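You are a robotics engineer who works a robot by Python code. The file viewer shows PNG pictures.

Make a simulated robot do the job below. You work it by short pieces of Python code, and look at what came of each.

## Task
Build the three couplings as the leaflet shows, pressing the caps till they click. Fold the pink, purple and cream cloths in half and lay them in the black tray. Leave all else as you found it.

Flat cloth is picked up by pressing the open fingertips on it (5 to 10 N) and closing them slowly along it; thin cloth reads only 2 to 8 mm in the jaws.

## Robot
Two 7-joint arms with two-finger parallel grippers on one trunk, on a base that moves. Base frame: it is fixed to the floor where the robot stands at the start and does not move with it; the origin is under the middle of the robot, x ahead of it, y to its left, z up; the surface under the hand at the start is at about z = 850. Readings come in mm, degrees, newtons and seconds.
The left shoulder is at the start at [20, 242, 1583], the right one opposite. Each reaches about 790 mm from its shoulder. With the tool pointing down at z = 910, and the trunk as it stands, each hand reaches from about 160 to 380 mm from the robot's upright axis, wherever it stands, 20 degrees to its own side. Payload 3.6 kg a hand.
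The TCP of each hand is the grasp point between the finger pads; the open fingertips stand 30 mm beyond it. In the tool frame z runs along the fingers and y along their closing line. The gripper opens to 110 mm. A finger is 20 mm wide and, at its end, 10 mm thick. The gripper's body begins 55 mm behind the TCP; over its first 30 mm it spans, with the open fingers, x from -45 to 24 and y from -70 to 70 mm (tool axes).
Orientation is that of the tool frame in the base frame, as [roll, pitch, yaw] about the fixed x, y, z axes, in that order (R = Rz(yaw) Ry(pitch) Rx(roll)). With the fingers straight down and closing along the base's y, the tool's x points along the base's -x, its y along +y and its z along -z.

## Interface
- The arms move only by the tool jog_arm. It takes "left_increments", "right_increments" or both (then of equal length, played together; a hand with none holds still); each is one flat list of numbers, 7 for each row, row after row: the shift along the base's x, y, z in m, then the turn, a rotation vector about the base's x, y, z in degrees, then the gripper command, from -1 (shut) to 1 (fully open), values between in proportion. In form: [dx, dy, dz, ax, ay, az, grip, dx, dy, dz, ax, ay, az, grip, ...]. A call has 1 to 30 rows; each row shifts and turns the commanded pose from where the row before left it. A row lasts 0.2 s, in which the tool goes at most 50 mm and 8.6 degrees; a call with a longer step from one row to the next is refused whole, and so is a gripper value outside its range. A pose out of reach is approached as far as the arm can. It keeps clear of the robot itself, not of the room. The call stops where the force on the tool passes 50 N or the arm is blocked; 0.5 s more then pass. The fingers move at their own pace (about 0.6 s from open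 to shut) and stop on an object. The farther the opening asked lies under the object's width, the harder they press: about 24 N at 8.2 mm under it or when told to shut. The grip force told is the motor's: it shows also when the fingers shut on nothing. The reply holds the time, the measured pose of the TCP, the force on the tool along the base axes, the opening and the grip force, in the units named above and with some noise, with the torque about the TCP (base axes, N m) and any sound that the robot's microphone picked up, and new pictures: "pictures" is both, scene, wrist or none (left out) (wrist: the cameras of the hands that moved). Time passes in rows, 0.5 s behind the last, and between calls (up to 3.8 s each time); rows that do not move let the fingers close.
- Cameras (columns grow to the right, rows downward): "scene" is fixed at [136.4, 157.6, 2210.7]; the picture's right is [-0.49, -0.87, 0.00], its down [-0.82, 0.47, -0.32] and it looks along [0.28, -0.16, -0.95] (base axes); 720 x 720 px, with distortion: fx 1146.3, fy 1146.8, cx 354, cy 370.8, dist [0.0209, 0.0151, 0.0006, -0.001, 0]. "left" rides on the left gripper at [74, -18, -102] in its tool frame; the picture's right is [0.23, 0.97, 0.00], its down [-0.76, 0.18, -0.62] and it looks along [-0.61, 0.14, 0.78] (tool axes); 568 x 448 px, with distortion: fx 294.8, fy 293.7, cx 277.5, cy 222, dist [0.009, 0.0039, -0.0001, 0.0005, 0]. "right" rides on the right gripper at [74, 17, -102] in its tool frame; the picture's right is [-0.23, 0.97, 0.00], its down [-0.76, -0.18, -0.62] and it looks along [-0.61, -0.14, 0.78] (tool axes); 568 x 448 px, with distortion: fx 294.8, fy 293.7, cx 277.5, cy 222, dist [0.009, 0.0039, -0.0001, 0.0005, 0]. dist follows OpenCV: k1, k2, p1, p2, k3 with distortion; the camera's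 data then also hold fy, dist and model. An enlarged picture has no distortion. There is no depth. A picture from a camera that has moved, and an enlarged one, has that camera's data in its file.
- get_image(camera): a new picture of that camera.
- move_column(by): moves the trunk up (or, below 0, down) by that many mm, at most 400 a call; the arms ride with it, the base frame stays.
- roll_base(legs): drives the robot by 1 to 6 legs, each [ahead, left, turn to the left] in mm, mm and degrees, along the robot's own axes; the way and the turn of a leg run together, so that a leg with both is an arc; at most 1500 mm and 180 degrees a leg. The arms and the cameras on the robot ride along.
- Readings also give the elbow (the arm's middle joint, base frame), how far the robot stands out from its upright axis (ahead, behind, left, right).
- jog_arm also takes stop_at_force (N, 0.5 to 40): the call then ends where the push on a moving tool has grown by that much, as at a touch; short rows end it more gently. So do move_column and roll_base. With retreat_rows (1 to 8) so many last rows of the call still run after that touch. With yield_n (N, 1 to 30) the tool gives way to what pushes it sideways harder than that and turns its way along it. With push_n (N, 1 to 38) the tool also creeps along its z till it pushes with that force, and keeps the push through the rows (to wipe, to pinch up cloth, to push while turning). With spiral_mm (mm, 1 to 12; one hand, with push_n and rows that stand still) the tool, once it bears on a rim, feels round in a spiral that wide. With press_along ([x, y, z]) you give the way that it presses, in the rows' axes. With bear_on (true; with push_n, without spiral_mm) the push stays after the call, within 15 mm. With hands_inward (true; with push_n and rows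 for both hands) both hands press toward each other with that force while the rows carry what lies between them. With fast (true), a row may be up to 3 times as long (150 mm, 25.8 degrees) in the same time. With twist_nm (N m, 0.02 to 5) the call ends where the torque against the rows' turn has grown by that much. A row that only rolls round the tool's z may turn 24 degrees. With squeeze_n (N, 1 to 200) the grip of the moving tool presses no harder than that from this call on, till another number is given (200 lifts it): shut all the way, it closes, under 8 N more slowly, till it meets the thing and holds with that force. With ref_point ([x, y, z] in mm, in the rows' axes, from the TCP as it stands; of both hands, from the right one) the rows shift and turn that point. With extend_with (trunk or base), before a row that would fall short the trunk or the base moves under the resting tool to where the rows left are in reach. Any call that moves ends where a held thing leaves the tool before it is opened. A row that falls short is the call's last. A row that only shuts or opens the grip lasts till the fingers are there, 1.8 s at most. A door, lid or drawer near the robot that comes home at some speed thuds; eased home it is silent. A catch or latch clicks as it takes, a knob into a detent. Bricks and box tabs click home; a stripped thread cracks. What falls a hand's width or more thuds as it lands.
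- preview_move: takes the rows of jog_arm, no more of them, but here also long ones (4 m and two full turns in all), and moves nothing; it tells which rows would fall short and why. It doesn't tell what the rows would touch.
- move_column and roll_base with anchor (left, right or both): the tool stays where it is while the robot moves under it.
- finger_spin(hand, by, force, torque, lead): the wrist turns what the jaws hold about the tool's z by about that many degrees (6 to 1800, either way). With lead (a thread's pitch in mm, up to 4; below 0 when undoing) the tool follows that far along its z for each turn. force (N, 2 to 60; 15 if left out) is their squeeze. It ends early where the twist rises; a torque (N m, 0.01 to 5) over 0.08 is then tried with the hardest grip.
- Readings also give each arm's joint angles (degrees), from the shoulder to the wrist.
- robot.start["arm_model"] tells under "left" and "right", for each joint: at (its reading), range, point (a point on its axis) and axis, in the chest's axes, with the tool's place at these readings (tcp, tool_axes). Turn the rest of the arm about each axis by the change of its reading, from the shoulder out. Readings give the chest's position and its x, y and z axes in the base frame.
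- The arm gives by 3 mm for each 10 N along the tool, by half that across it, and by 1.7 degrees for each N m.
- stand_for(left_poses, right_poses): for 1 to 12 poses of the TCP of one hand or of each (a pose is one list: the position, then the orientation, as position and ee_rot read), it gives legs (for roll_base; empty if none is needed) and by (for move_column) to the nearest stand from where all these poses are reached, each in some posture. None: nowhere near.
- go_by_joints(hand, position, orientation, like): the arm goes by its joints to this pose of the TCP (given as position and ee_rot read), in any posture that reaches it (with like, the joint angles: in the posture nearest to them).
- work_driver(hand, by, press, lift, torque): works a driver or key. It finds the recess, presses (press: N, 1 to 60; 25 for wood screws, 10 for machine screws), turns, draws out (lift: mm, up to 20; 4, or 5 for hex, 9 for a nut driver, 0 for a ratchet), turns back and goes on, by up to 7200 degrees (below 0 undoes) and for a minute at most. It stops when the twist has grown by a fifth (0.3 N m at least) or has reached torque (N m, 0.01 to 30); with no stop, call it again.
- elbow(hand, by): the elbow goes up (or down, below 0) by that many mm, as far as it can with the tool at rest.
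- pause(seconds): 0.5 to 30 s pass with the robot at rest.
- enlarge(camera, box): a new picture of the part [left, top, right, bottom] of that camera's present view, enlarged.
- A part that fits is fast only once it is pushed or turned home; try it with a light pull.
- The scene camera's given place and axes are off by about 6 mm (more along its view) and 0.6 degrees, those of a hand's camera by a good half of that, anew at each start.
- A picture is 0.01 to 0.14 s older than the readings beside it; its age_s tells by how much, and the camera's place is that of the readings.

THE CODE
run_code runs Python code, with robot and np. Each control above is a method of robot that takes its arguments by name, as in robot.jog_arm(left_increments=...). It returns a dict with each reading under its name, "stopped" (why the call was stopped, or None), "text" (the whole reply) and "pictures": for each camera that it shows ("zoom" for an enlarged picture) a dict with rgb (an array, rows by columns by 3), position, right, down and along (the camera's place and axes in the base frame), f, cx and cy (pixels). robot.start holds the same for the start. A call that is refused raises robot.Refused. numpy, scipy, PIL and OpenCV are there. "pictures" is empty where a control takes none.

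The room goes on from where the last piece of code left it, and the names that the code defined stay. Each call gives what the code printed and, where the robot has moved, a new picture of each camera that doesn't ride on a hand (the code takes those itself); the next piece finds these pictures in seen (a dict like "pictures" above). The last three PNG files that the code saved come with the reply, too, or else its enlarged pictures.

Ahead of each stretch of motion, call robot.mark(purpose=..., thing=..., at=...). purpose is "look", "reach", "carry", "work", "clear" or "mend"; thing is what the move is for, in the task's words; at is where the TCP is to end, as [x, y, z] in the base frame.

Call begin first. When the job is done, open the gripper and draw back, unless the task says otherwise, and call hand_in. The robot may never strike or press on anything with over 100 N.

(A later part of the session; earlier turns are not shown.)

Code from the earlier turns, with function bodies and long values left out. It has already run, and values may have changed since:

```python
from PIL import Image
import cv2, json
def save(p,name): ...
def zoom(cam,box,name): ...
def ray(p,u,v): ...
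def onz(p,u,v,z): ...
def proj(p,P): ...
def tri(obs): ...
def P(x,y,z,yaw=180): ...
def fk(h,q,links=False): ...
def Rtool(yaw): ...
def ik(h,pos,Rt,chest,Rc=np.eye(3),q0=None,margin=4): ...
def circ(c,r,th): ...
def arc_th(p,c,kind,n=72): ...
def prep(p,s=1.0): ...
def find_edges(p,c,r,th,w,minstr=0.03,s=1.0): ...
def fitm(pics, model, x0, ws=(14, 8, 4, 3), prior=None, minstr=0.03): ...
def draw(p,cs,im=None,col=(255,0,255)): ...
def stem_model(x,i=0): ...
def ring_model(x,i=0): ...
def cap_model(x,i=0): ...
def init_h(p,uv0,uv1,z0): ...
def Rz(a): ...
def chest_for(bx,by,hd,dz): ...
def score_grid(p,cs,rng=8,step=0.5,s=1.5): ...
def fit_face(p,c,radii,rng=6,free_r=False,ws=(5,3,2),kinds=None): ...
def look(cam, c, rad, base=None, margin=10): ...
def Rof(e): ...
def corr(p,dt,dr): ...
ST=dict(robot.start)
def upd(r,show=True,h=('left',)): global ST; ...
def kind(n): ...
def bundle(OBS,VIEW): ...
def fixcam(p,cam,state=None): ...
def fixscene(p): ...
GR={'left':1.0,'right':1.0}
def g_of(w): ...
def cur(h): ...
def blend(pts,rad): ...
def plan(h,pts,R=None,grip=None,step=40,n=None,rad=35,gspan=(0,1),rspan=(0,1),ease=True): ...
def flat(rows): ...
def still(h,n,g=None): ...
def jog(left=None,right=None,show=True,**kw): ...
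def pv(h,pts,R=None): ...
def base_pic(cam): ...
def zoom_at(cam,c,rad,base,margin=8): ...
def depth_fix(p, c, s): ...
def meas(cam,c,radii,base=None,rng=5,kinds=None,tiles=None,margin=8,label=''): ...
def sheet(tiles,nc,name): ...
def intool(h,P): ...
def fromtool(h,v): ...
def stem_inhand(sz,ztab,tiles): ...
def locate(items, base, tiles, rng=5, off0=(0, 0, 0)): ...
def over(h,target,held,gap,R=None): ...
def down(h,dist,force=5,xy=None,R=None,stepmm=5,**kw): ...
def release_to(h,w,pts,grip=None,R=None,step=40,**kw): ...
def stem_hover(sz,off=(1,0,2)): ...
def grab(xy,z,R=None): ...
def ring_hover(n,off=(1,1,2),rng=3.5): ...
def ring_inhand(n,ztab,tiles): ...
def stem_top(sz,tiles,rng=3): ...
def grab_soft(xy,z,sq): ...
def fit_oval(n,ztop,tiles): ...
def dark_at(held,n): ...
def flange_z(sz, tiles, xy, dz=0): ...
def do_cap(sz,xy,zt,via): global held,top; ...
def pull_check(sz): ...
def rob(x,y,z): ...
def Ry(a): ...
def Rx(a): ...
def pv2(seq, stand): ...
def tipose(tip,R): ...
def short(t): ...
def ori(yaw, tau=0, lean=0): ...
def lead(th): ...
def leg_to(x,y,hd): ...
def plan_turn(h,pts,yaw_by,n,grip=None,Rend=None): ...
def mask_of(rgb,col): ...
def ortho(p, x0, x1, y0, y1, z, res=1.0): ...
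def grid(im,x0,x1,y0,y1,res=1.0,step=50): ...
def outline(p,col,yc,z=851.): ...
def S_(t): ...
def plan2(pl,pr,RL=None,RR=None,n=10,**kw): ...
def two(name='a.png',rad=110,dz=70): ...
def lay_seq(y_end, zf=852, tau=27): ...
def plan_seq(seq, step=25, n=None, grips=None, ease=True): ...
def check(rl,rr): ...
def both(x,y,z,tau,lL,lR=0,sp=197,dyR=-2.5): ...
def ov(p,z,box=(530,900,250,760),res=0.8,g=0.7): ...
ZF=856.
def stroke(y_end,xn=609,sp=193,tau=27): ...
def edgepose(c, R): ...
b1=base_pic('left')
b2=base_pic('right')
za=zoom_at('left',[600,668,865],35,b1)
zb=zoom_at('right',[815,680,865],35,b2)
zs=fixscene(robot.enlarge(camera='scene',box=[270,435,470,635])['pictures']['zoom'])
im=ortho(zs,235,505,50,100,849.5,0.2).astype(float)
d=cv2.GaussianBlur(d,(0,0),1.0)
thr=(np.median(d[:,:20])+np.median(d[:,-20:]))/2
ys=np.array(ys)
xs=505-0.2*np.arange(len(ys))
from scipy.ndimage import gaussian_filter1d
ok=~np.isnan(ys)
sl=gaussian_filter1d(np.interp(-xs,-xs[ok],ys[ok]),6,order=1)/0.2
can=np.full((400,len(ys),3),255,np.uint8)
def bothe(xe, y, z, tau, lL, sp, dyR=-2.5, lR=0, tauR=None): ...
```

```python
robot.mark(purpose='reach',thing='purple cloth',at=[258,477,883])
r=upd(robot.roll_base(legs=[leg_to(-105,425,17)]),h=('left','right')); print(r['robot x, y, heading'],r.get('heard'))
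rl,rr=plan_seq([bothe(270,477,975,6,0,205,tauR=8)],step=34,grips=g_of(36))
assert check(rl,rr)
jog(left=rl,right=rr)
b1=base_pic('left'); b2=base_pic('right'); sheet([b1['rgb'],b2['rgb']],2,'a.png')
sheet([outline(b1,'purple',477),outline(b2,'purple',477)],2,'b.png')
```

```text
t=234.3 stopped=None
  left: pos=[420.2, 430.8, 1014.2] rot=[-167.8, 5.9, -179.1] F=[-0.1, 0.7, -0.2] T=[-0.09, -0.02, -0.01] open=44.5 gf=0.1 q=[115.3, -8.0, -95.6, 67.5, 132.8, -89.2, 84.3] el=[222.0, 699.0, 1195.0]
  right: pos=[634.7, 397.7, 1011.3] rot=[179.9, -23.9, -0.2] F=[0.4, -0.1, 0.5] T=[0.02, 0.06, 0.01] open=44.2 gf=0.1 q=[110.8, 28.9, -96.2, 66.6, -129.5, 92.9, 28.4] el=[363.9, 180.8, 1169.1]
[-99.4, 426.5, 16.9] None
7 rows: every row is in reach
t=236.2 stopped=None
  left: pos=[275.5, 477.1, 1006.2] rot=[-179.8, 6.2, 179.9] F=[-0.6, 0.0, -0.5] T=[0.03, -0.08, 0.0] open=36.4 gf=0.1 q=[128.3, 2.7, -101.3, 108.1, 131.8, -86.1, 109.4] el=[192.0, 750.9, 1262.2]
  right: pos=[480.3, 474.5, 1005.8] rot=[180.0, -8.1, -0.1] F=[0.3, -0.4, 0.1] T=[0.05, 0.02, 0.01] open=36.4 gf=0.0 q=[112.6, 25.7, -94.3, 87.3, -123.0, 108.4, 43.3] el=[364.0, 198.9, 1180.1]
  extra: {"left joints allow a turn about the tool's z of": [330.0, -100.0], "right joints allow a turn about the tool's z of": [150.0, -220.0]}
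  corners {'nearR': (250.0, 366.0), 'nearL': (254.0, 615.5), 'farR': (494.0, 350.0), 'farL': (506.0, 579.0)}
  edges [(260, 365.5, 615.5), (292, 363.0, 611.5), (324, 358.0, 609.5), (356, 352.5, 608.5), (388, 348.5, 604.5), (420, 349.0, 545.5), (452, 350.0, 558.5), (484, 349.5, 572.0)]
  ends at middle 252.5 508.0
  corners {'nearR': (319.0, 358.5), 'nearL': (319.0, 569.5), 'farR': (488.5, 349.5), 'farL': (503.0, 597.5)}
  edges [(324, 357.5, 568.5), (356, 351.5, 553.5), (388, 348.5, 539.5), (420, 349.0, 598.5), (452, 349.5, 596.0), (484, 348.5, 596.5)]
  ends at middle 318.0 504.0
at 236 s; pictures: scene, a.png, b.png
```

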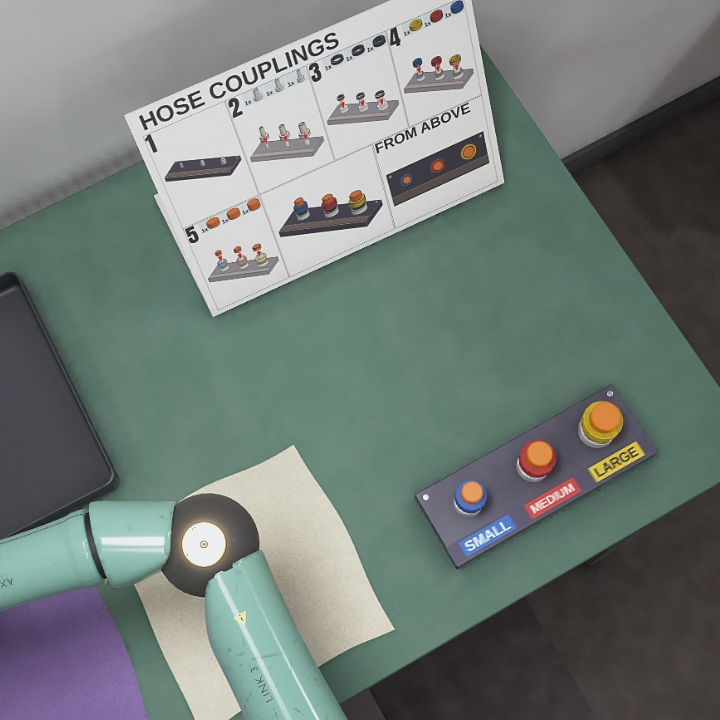

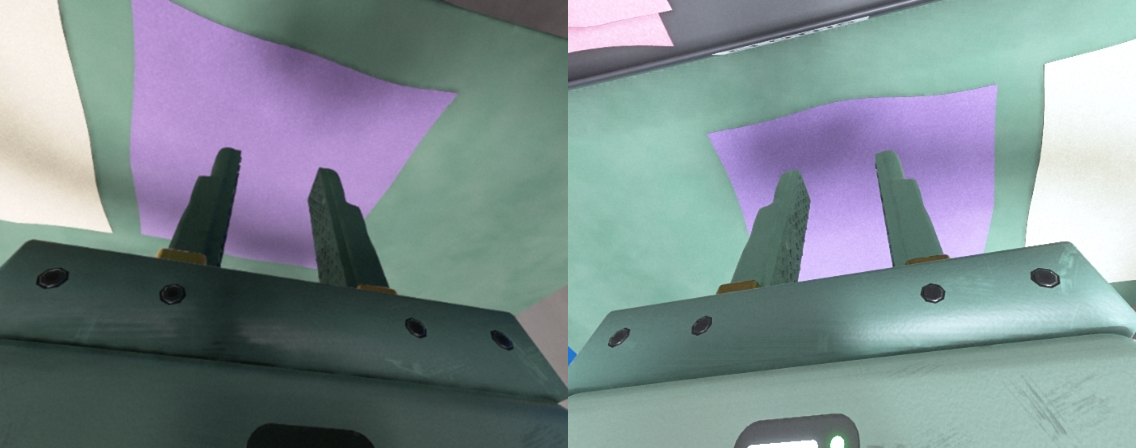

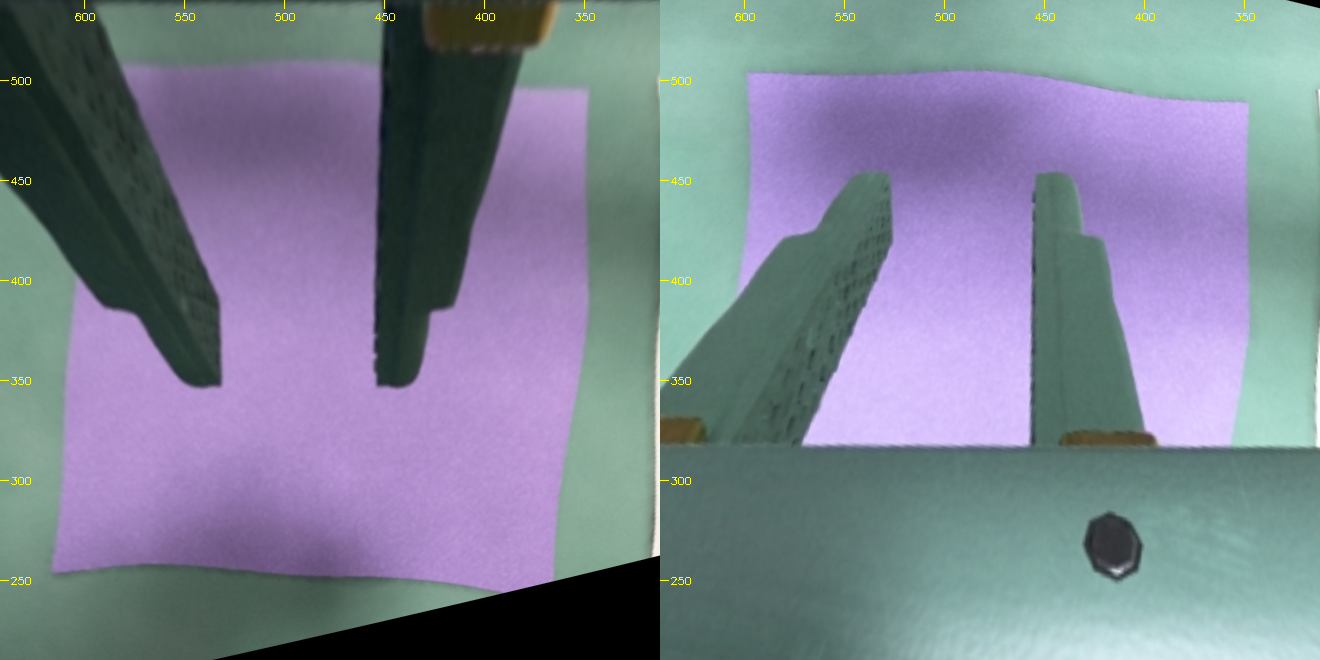

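```python
P0=dict(nearL=onz(b1,459,93,851),farR=onz(b2,997-568,85,851),farL=onz(b2,707-568,134,851)); print(P0)
TL,TR=20,26
def pinch_pose(pn,pf,z,ang):
    return (edgepose([pn[0],pn[1],z],Rz(ang)@ori(180,TL)),edgepose([pf[0],pf[1],z],Rz(ang)@ori(0,TR)))
pn,pf=np.array([263,490.5]),np.array([478,472.8])
rl,rr=plan_seq([pinch_pose(pn,pf,885,-4),pinch_pose(pn,pf,857,-4)],step=26)
assert check(rl,rr)
jog(left=rl,right=rr)
robot.mark(purpose='work',thing='purple cloth',at=[262,490,883])
r=jog(left=still('left',6),right=still('right',6),push_n=7,press_along=[0,0,-1])
for h in ('left','right'):
    p,R=cur(h); print(h,'low edge',p+R@[9.5*(1 if R[2,0]<0 else -1),0,30])
b1=base_pic('left'); b2=base_pic('right'); sheet([b1['rgb'],b2['rgb']],2,'a.png')
```

```text
{'nearL': array([253.3 , 616.91, 851.  ]), 'farR': array([488.52, 348.24, 851.  ]), 'farL': array([503.77, 598.62, 851.  ])}
6 rows: every row is in reach
t=237.9 stopped=None
  left: pos=[261.7, 490.1, 888.0] rot=[179.8, 19.9, 176.1] F=[-0.4, 0.7, -0.1] T=[-0.08, -0.06, -0.03] open=36.4 gf=0.0 q=[118.4, 0.1, -115.2, 121.8, 91.4, -76.1, 128.6] el=[214.1, 745.0, 1204.8]
  right: pos=[472.6, 473.4, 888.7] rot=[179.9, -25.8, -4.0] F=[0.2, -0.2, 0.7] T=[0.03, 0.05, 0.0] open=36.4 gf=0.0 q=[101.4, 26.0, -102.6, 100.7, -148.4, 97.7, 70.8] el=[369.1, 197.9, 1119.1]
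  extra: {"left joints allow a turn about the tool's z of": [300.0, -40.0], "right joints allow a turn about the tool's z of": [110.0, -270.0]}
t=239.4 stopped=None
  left: pos=[261.7, 490.0, 884.2] rot=[179.9, 20.2, 176.2] F=[0.6, -0.1, 7.8] T=[-0.13, -0.11, -0.01] open=36.4 gf=0.0 q=[117.8, -0.1, -115.7, 121.7, 90.2, -76.0, 129.0] el=[215.0, 745.0, 1201.1]
  right: pos=[472.8, 472.9, 883.5] rot=[-180.0, -26.2, -3.9] F=[0.9, 0.4, 5.8] T=[0.09, -0.02, 0.04] open=36.4 gf=0.1 q=[100.7, 26.0, -102.9, 100.6, -149.3, 97.1, 71.3] el=[369.1, 198.0, 1115.0]
  extra: {'left_mean force': [0.6, 0.46, 4.35], 'right_mean force': [0.49, -0.85, 4.76], "left joints allow a turn about the tool's z of": [300.0, -40.0], "right joints allow a turn about the tool's z of": [110.0, -270.0]}
left low edge [263.14 489.96 852.76]
right low edge [477.51 472.58 852.39]
at 239 s; pictures: scene, a.png
```

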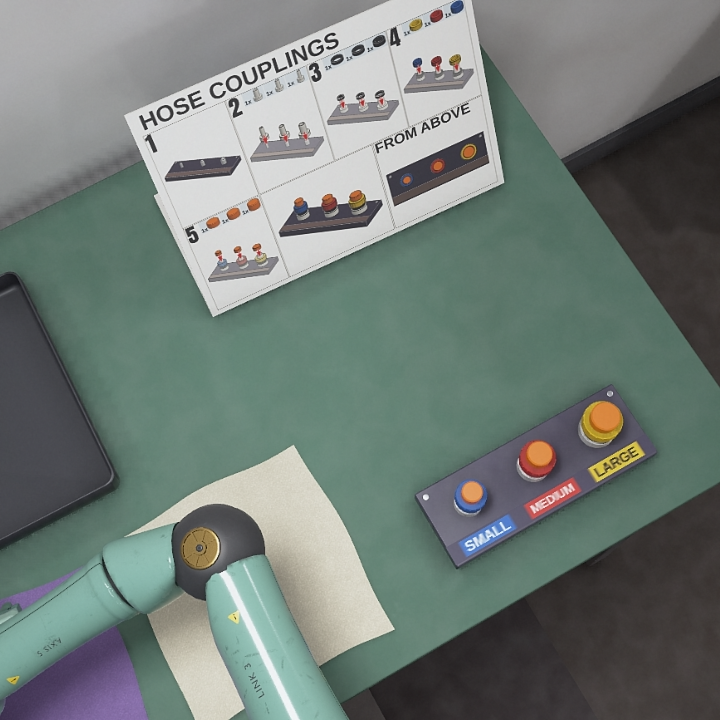

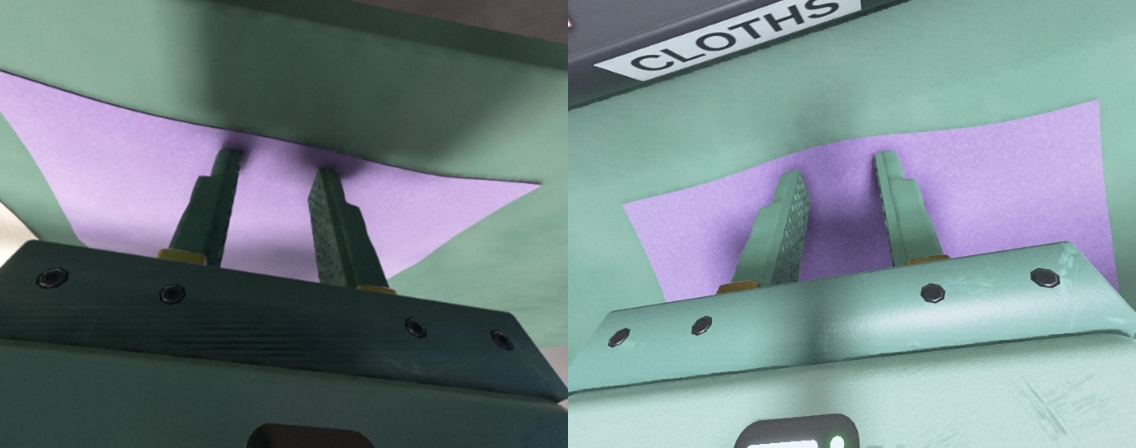

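```python
def imbalance():
    o={}
    for h in ('left','right'):
        F=np.array(ST[h+'_contact_force']); Tq=np.array(ST[h+'_ft_torque']); o[h]=(round(float(Tq[0]/max(F[2],1)*1000),1),F.tolist(),Tq.tolist())
    print(o); return o
r=jog(left=[[0,0,0,-0.5,0,0,GR['left']]]+still('left',3),right=[[0,0,0,0.5,0,0,GR['right']]]+still('right',3),push_n=7,press_along=[0,0,-1])
imbalance()
upd(robot.pause(seconds=0.5),False); imbalance()
```

```text
t=240.8 stopped=None
  left: pos=[261.8, 490.2, 884.2] rot=[-179.7, 20.1, 176.3] F=[-1.2, 0.3, 7.3] T=[0.04, -0.04, 0.0] open=36.4 gf=0.0 q=[117.7, 0.3, -115.6, 121.7, 90.1, -75.7, 128.7] el=[215.0, 747.0, 1200.9]
  right: pos=[472.6, 472.8, 883.6] rot=[-179.6, -26.3, -4.0] F=[1.3, -0.6, 5.1] T=[-0.06, -0.01, 0.03] open=36.0 gf=0.0 q=[100.5, 26.3, -102.7, 100.9, -149.6, 96.8, 71.5] el=[368.0, 196.1, 1115.1]
  extra: {'left_mean force': [-0.86, 0.59, 6.89], 'right_mean force': [1.28, -1.78, 6.76], "left joints allow a turn about the tool's z of": [300.0, -40.0], "right joints allow a turn about the tool's z of": [110.0, -270.0]}
{'left': (5.5, [-1.2, 0.3, 7.3], [0.04, -0.04, 0.0]), 'right': (-11.8, [1.3, -0.6, 5.1], [-0.06, -0.01, 0.03])}
{'left': (9.7, [-1.1, 0.2, 7.2], [0.07, -0.05, 0.01]), 'right': (-12.7, [1.3, -0.4, 5.5], [-0.07, 0.0, 0.03])}
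at 241 s; pictures: scene
```

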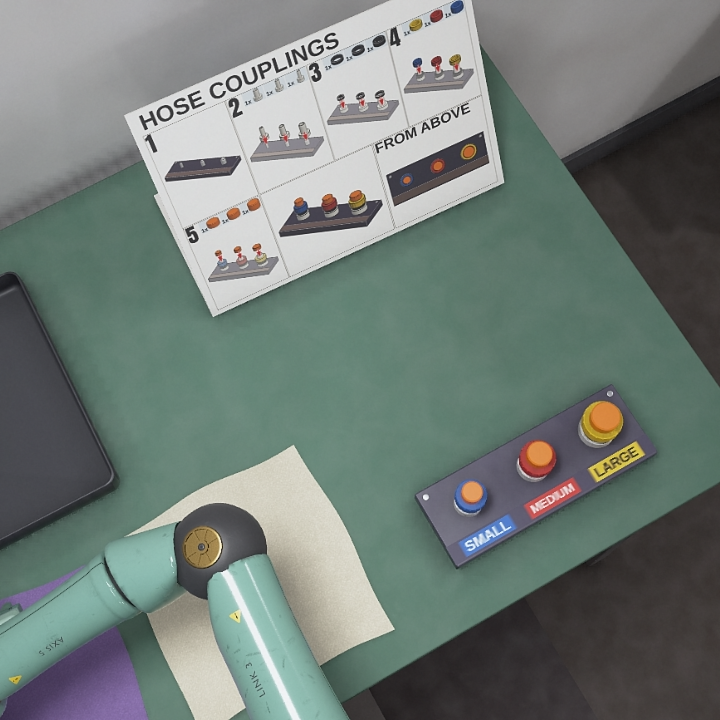

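```python
c0=dict(nearL=onz(b1,542,184,851),farR=onz(b2,1099-568,99,851),farL=onz(b2,623-568,205,851)); print(c0)
cl=[[0,0,0,0,0,0,g_of(w)] for w in (30,24,18,13)]+[[0,0,0,0,0,0,-1]]*2
r=jog(left=[[0,0,0,0.13,0,0,GR['left']]]+[list(x) for x in cl],right=[[0,0,0,-0.13,0,0,GR['right']]]+[list(x) for x in cl],push_n=7,press_along=[0,0,-1])
b1=base_pic('left'); b2=base_pic('right')
z1=zoom_at('left',fromtool('left',[0,0,20]),35,b1); z2=zoom_at('right',fromtool('right',[0,0,20]),35,b2)
sheet([b1['rgb'],b2['rgb'],z1['rgb'],z2['rgb']],2,'a.png')
sheet([outline(b1,'purple',477),outline(b2,'purple',477)],2,'b.png')
```

```text
{'nearL': array([253.64, 617.53, 851.  ]), 'farR': array([490.04, 347.04, 851.  ]), 'farL': array([504.89, 598.85, 851.  ])}
t=242.8 stopped=stopped in row 3 (left hand): the held thing left the tool; the commanded pose is now the measured one
  left: pos=[262.1, 489.8, 884.6] rot=[179.9, 19.7, 176.1] F=[-0.2, 0.2, 0.4] T=[-0.01, -0.05, -0.02] open=22.4 gf=0.3 q=[117.9, 0.0, -115.5, 121.4, 90.9, -75.8, 128.4] el=[215.1, 745.0, 1201.9]
  right: pos=[472.6, 472.4, 883.8] rot=[-179.9, -26.3, -3.9] F=[0.6, -0.1, 0.8] T=[-0.02, 0.07, 0.0] open=22.8 gf=0.1 q=[100.8, 26.3, -102.8, 101.1, -149.5, 97.1, 71.4] el=[369.1, 196.1, 1115.2]
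  extra: {'left_mean force': [-0.05, 1.54, 7.56], 'right_mean force': [0.33, -2.84, 7.16], "left joints allow a turn about the tool's z of": [300.0, -40.0], "right joints allow a turn about the tool's z of": [110.0, -270.0], 'stopped in row 3 (left hand)': 'the held thing left the tool; the commanded pose is now the measured one'}
  corners {'nearR': (242.0, 376.5), 'nearL': (254.5, 474.0), 'farR': (406.0, 351.5), 'farL': (409.5, 423.5)}
  edges [(260, 369.5, 471.5), (292, 367.0, 457.5), (324, 361.5, 451.0), (356, 355.5, 443.0), (388, 351.0, 435.0)]
Traceback (most recent call last):
  File "code92", line 8, in <module>
    sheet([outline(b1,'purple',477),outline(b2,'purple',477)],2,'b.png')
           ~~~~~~~^^^^^^^^^^^^^^^^^
  File "code72", line 31, in outline
    print('  ends at middle',float(X[abs(Y-yc)<1].min()),float(X[abs(Y-yc)<1].max()))
                                   ~~~~~~~~~~~~~~~~~~^^
ValueError: zero-size array to reduction operation minimum which has no identity
at 243 s; pictures: scene, a.png
```

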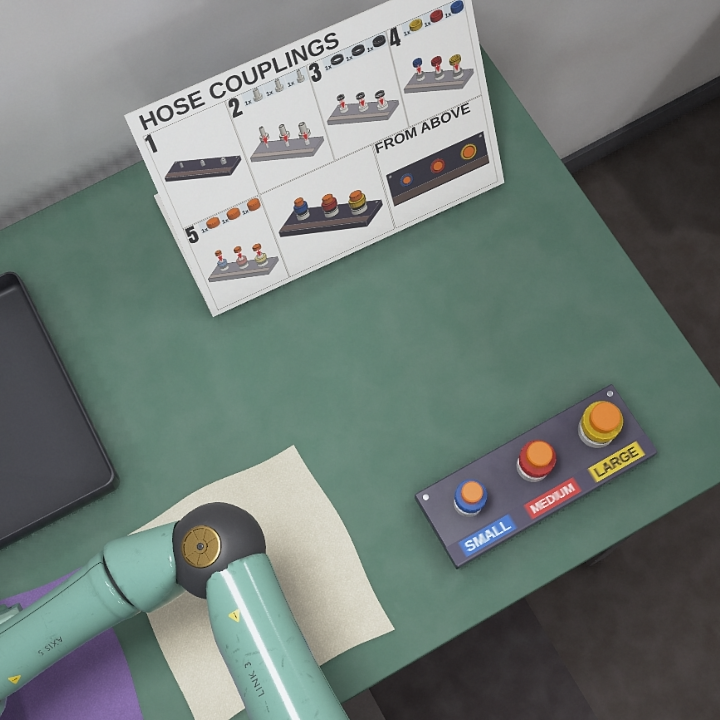

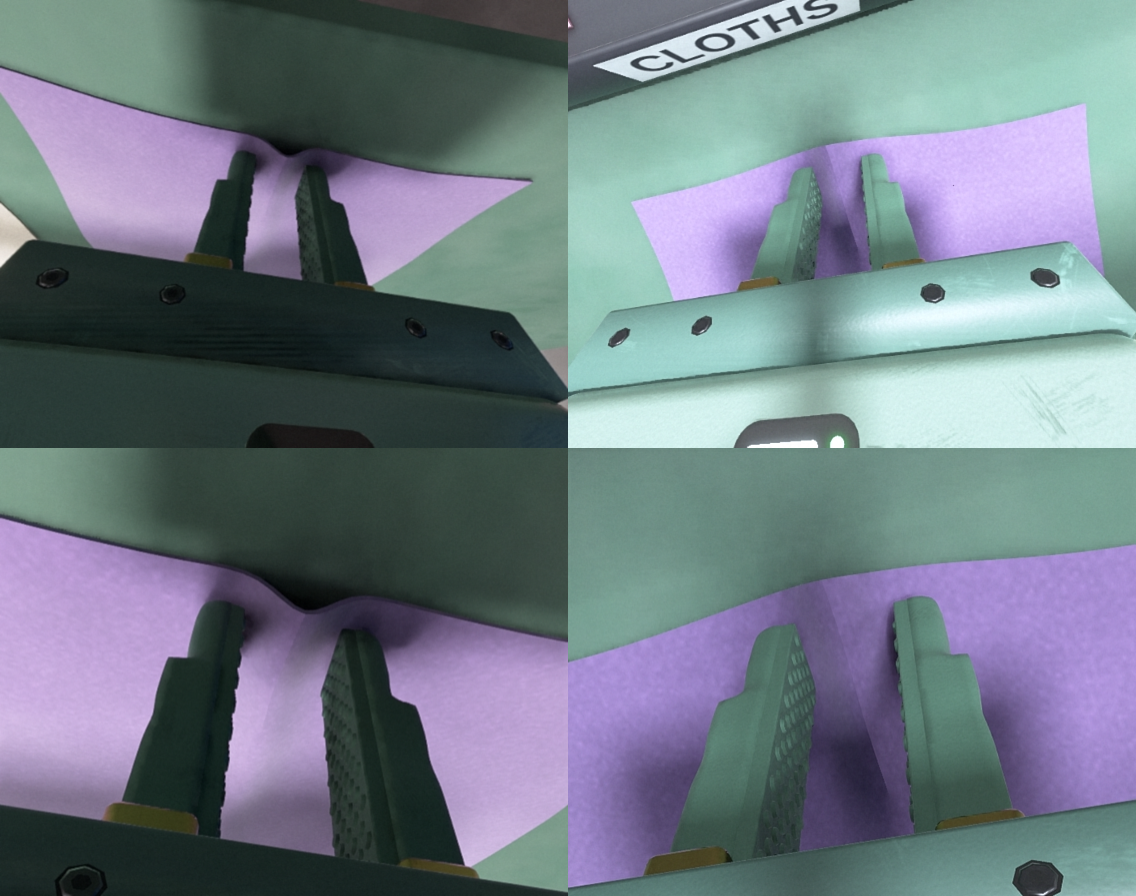

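```python
print(dict(nearL=onz(b1,534,181,851),farR=onz(b2,1086-568,103,851),farL=onz(b2,632-568,202,851)))
GR['left']=GR['right']=g_of(22.5)
cl=[[0,0,0,0,0,0,g_of(22.5)]]*3+[[0,0,0,0,0,0,g_of(w)] for w in (17,12.5)]+[[0,0,0,0,0,0,-1]]*2
r=jog(left=[list(x) for x in cl],right=[list(x) for x in cl],push_n=6,press_along=[0,0,-1])
b1=base_pic('left'); b2=base_pic('right')
z1=zoom_at('left',fromtool('left',[0,0,20]),35,b1); z2=zoom_at('right',fromtool('right',[0,0,20]),35,b2)
sheet([b1['rgb'],b2['rgb'],z1['rgb'],z2['rgb']],2,'a.png')
```

```text
{'nearL': array([253.41, 612.73, 851.  ]), 'farR': array([489.92, 352.2 , 851.  ]), 'farL': array([504.96, 592.89, 851.  ])}
t=250.0 stopped=None
  left: pos=[262.1, 489.6, 884.2] rot=[179.9, 20.2, 176.0] F=[-0.4, 0.6, 8.2] T=[-0.01, 0.02, -0.02] open=2.4 gf=24.0 q=[117.9, -0.1, -115.7, 121.5, 90.3, -75.9, 128.8] el=[214.9, 744.0, 1202.0]
  right: pos=[472.5, 472.2, 883.4] rot=[-179.8, -26.5, -4.0] F=[0.7, -0.9, 4.6] T=[-0.03, 0.03, 0.01] open=2.4 gf=24.0 q=[100.6, 26.3, -102.9, 101.0, -149.8, 97.1, 71.6] el=[368.1, 196.0, 1115.2]
  extra: {'left_mean force': [-0.25, 0.48, 6.02], 'right_mean force': [0.22, -1.03, 5.9], "left joints allow a turn about the tool's z of": [300.0, -40.0], "right joints allow a turn about the tool's z of": [110.0, -270.0]}
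at 250 s; pictures: scene, a.png
```

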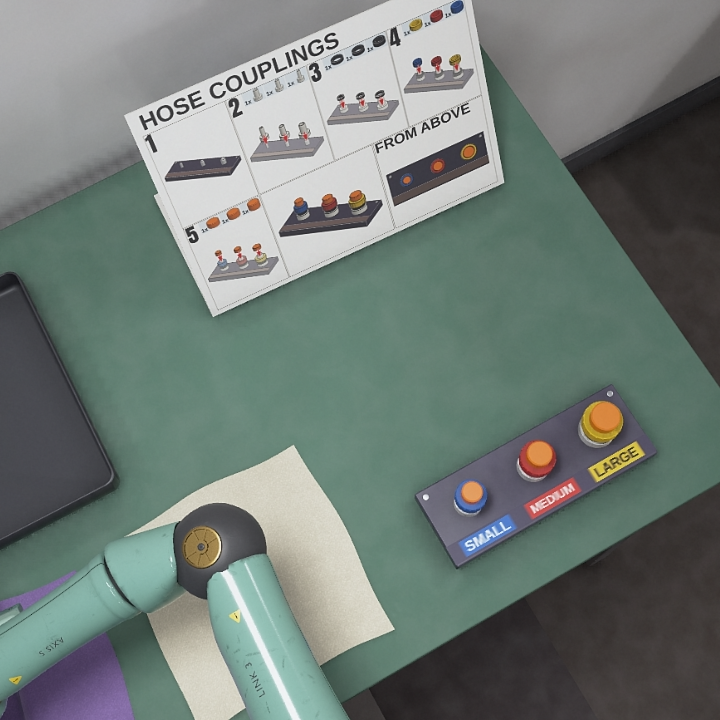

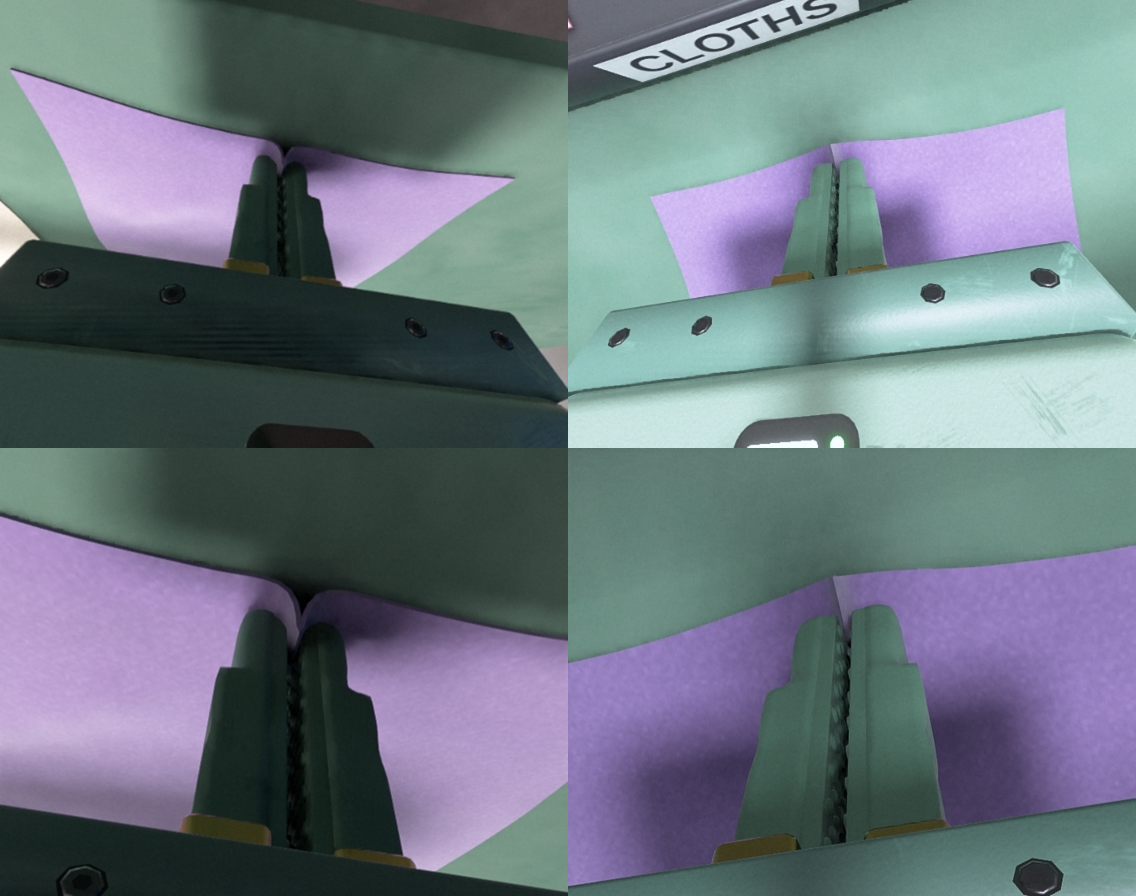

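```python
c1_=dict(nearR=onz(b1,10,68,851),nearL=onz(b1,515,178,851),farR=onz(b2,1064-568,108,851),farL=onz(b2,650-568,197,851)); print(c1_)
def low(h):
    p,R=cur(h); return p+R@[9.5*(1 if R[2,0]<0 else -1),0,30]
eL,eR=low('left'),low('right'); SP=np.linalg.norm((eR-eL)[:2])-1.0; print(eL,eR,SP)
def held_pose(xe,y,z,lL,ang=0.,dyR=-1.0):
    d=Rz(ang)@np.array([SP,dyR if ang==0 else 0,0])
    return (edgepose([xe,y,z],Rz(ang)@ori(180,TL,lL)),edgepose(np.array([xe,y,z])+d,Rz(ang)@ori(0,TR)))
def stroke2(y_end,xe=590):
    return [held_pose(xe,y_end+dy,ZF+dz,lL) for dy,dz,lL in ((-158,122,26),(-127,95,24),(-88,60,21),(-45,28,18),(0,8,15))]
a0=np.degrees(np.arctan2(*(eR-eL)[[1,0]]))
stand=np.array([18,502.]); YE=553
print('lay',S_(pv2([held_pose(590,YE-158,1008,26)]+stroke2(YE),(15,502,17))))
dxy=stand-ST['robot x, y, heading'][:2]; print(dxy)
seq=[held_pose(eL[0]+4,eL[1],930,0,a0),held_pose(eL[0]+45,eL[1]-20,1000,4,a0*0.8),held_pose(590-dxy[0],YE-158-dxy[1],1008,26)]
rl,rr=plan_seq(seq,step=22)
assert check(rl,rr)
robot.mark(purpose='carry',thing='purple cloth',at=[588,560,895])
jog(left=rl,right=rr)
r=upd(robot.roll_base(legs=[leg_to(stand[0],stand[1],17)]),h=('left','right')); print(r['robot x, y, heading'],r.get('heard'))
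b1,b2,z1,z2=two()
```

```text
{'nearR': array([240.25, 381.18, 851.  ]), 'nearL': array([253.29, 602.27, 851.  ]), 'farR': array([490.36, 361.27, 851.  ]), 'farL': array([505.11, 580.43, 851.  ])}
[263.54 489.55 852.76] [477.38 471.96 852.31] 213.55806982771037
lay r6:is stretched:6.0
[117.2  75.2]
23 rows: every row is in reach
t=255.1 stopped=None
  left: pos=[472.3, 333.5, 1032.8] rot=[-152.7, 17.5, -170.8] F=[0.1, -0.3, -0.3] T=[0.06, -0.09, 0.04] open=2.4 gf=24.2 q=[111.3, -20.2, -90.8, 52.6, 115.8, -71.0, 81.6] el=[223.0, 633.9, 1173.0]
  right: pos=[682.6, 318.8, 1037.0] rot=[179.9, -25.6, 0.0] F=[-0.2, -0.2, 0.6] T=[0.01, 0.08, -0.01] open=2.4 gf=24.1 q=[112.3, 33.0, -95.7, 55.8, -125.9, 89.9, 14.3] el=[360.1, 159.1, 1175.1]
  extra: {"left joints allow a turn about the tool's z of": [250.0, -100.0], "right joints allow a turn about the tool's z of": [170.0, -190.0]}
t=258.2 stopped=None
  left: pos=[589.1, 408.1, 1033.2] rot=[-152.8, 17.5, -170.8] F=[-0.5, 0.3, -0.5] T=[-0.03, -0.11, 0.02] open=2.4 gf=24.1 q=[111.3, -20.2, -90.7, 52.5, 115.8, -71.0, 81.6] el=[339.9, 709.0, 1174.0]
  right: pos=[798.8, 392.8, 1036.8] rot=[179.8, -25.7, 0.0] F=[0.2, -0.4, 0.5] T=[0.05, 0.06, 0.0] open=2.4 gf=24.1 q=[112.3, 33.2, -95.7, 56.2, -126.0, 89.9, 14.6] el=[477.0, 232.8, 1175.0]
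[15.7, 501.7, 17.0] None
at 258 s; pictures: scene, a.png
```

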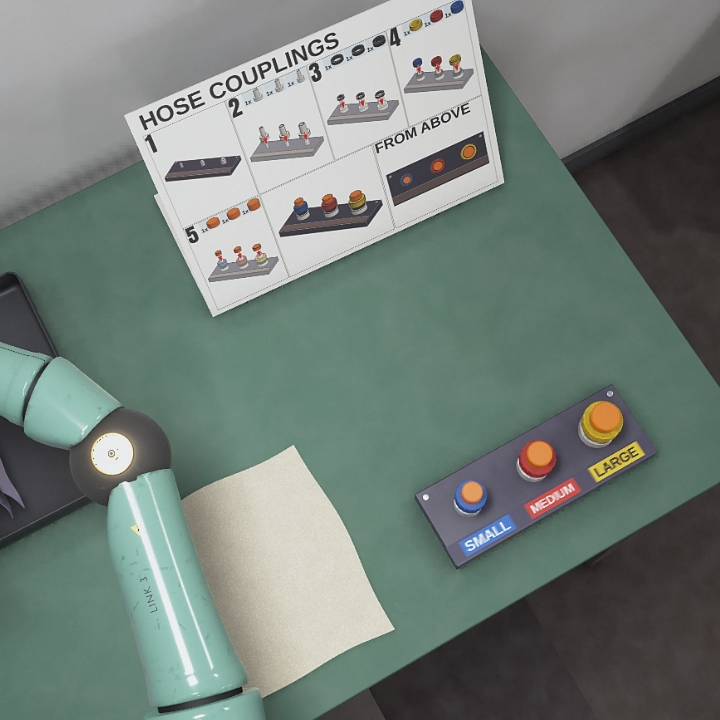

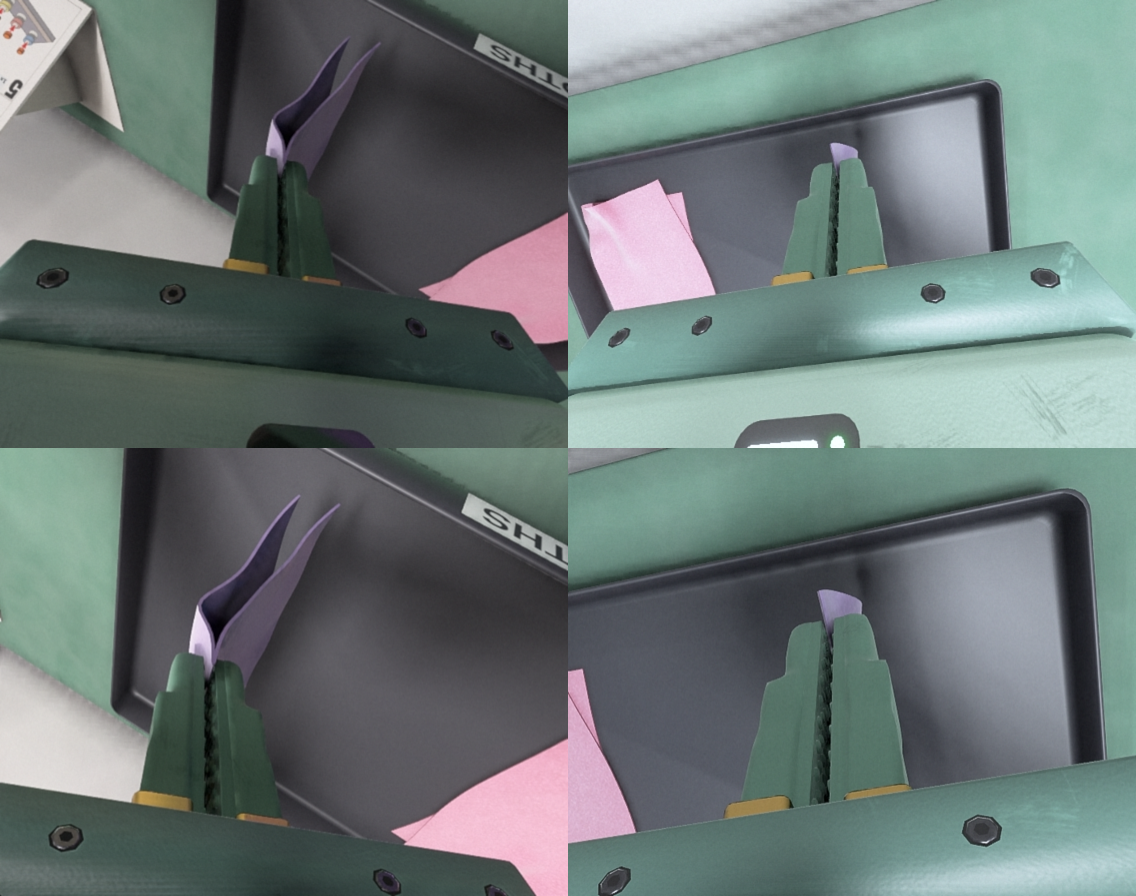

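```python
for z in (895,905): print(z,'near',onz(b1,347,37,z),onz(b1,380,43,z))
def held_pose(xe,y,z,lL,ang=0.,dyR=-1.0,tr=None):
    d=Rz(ang)@np.array([SP,dyR if ang==0 else 0,0])
    return (edgepose([xe,y,z],Rz(ang)@ori(180,TL,lL)),edgepose(np.array([xe,y,z])+d,Rz(ang)@ori(0,tr or TR)))
def stroke2(y_end,xe=590):
    return [held_pose(xe,y_end+dy,ZF+dz,lL,tr=tr) for dy,dz,lL,tr in ((-157,122,26,26),(-127,95,24,27),(-88,60,21,28),(-45,28,18,29),(0,8,15,30))]
rl,rr=plan_seq(stroke2(YE),step=17)
assert check(rl,rr)
jog(left=rl,right=rr)
b1,b2,z1,z2=two(dz=30)
bx_=(540,890,380,620)
sheet([ov(b1,859,bx_,0.5,1),ov(b2,859,bx_,0.5,1)],2,'b.png')
```

```text
895 near [577.7  378.32 895.  ] [571.89 399.29 895.  ]
905 near [573.36 380.53 905.  ] [567.83 400.49 905.  ]
18 rows: every row is in reach
t=262.4 stopped=None
  left: pos=[588.6, 561.0, 894.6] rot=[-163.9, 19.2, -174.6] F=[-0.2, -0.3, -0.1] T=[0.02, -0.05, 0.02] open=2.4 gf=23.9 q=[102.0, 0.7, -103.0, 73.6, 101.3, -63.8, 79.8] el=[340.0, 824.0, 1122.0]
  right: pos=[796.3, 551.5, 894.6] rot=[180.0, -30.2, -0.2] F=[0.6, -0.4, 0.7] T=[0.02, 0.1, 0.01] open=2.4 gf=24.0 q=[95.8, 7.0, -94.5, 33.9, -132.5, 72.6, 31.3] el=[474.1, 374.8, 1093.1]
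  extra: {"left joints allow a turn about the tool's z of": [250.0, -130.0], "right joints allow a turn about the tool's z of": [150.0, -200.0]}
at 263 s; pictures: scene, a.png, b.png
```

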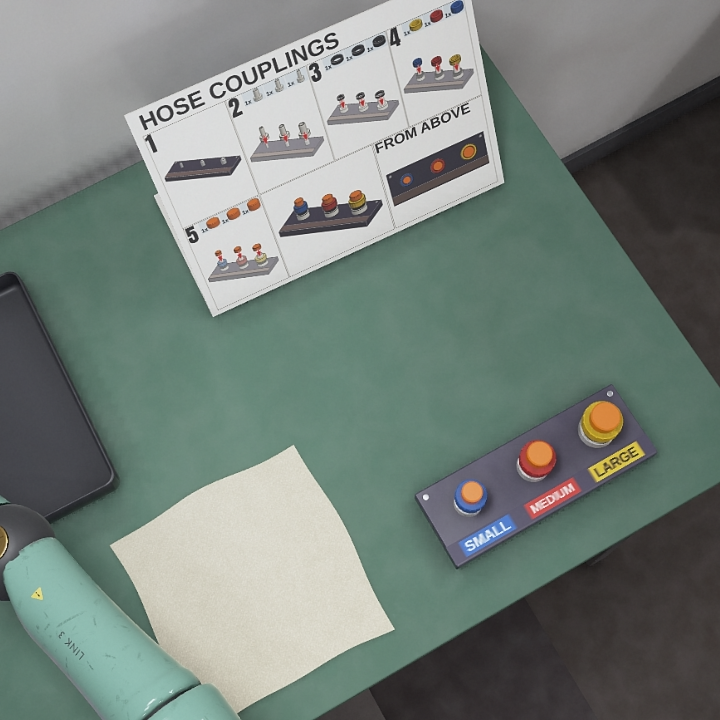

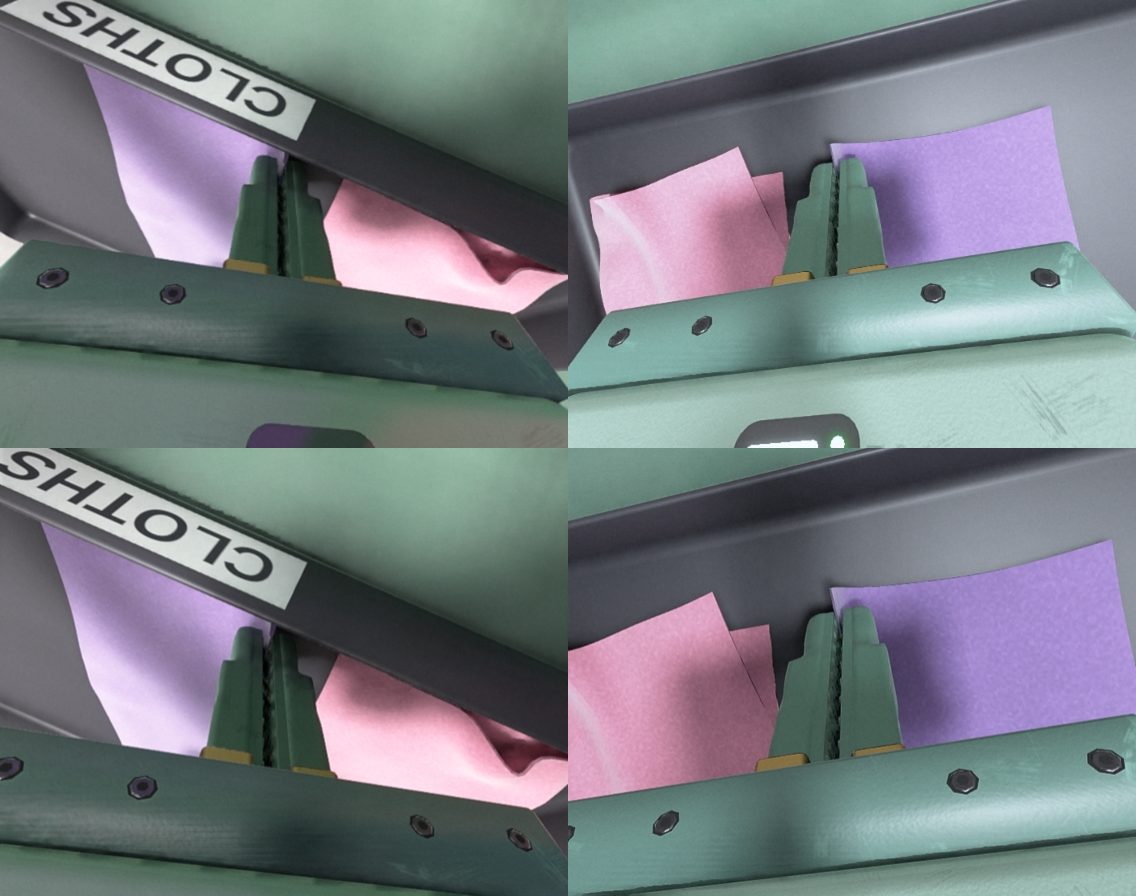

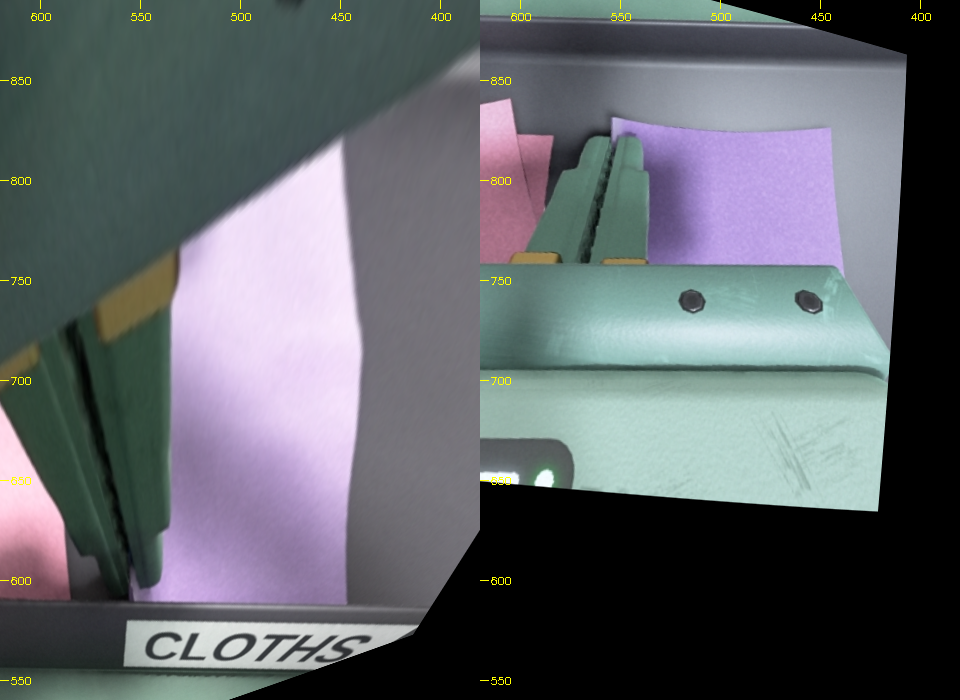

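```python
robot.mark(purpose='clear',thing='purple cloth',at=[575,560,1010])
jog(left=still('left',1,g_of(20)),right=still('right',1,g_of(20)),show=False)
rl,rr=plan_seq([held_pose(589,YE+7,ZF+16,15,tr=30),held_pose(585,YE+17,ZF+32,15,tr=30),(edgepose([565,555,985],ori(180,7,8)),edgepose([760,550,985],ori(0,24)))],step=22)
assert check(rl,rr)
jog(left=rl,right=rr)
b1=base_pic('left'); b2=base_pic('right'); sheet([b1['rgb'],b2['rgb']],2,'a.png')
bx_=(540,890,400,750)
sheet([ov(b1,859,bx_,0.5,1),ov(b2,859,bx_,0.5,1)],2,'b.png')
```

```text
8 rows: every row is in reach
t=265.2 stopped=None
  left: pos=[569.9, 558.5, 1016.5] rot=[-172.0, 7.2, -179.1] F=[-0.1, -0.2, -0.1] T=[0.01, -0.02, 0.0] open=20.4 gf=0.0 q=[115.2, -5.7, -97.1, 62.0, 133.3, -93.7, 78.5] el=[337.9, 786.8, 1195.9]
  right: pos=[757.1, 549.7, 1017.0] rot=[-179.8, -24.1, 0.3] F=[0.5, 0.1, 0.5] T=[-0.01, 0.06, 0.0] open=20.4 gf=0.1 q=[110.2, 14.0, -95.9, 50.0, -128.0, 92.6, 26.2] el=[481.1, 338.1, 1170.0]
  extra: {"left joints allow a turn about the tool's z of": [270.0, -110.0], "right joints allow a turn about the tool's z of": [160.0, -200.0]}
at 265 s; pictures: scene, a.png, b.png
```

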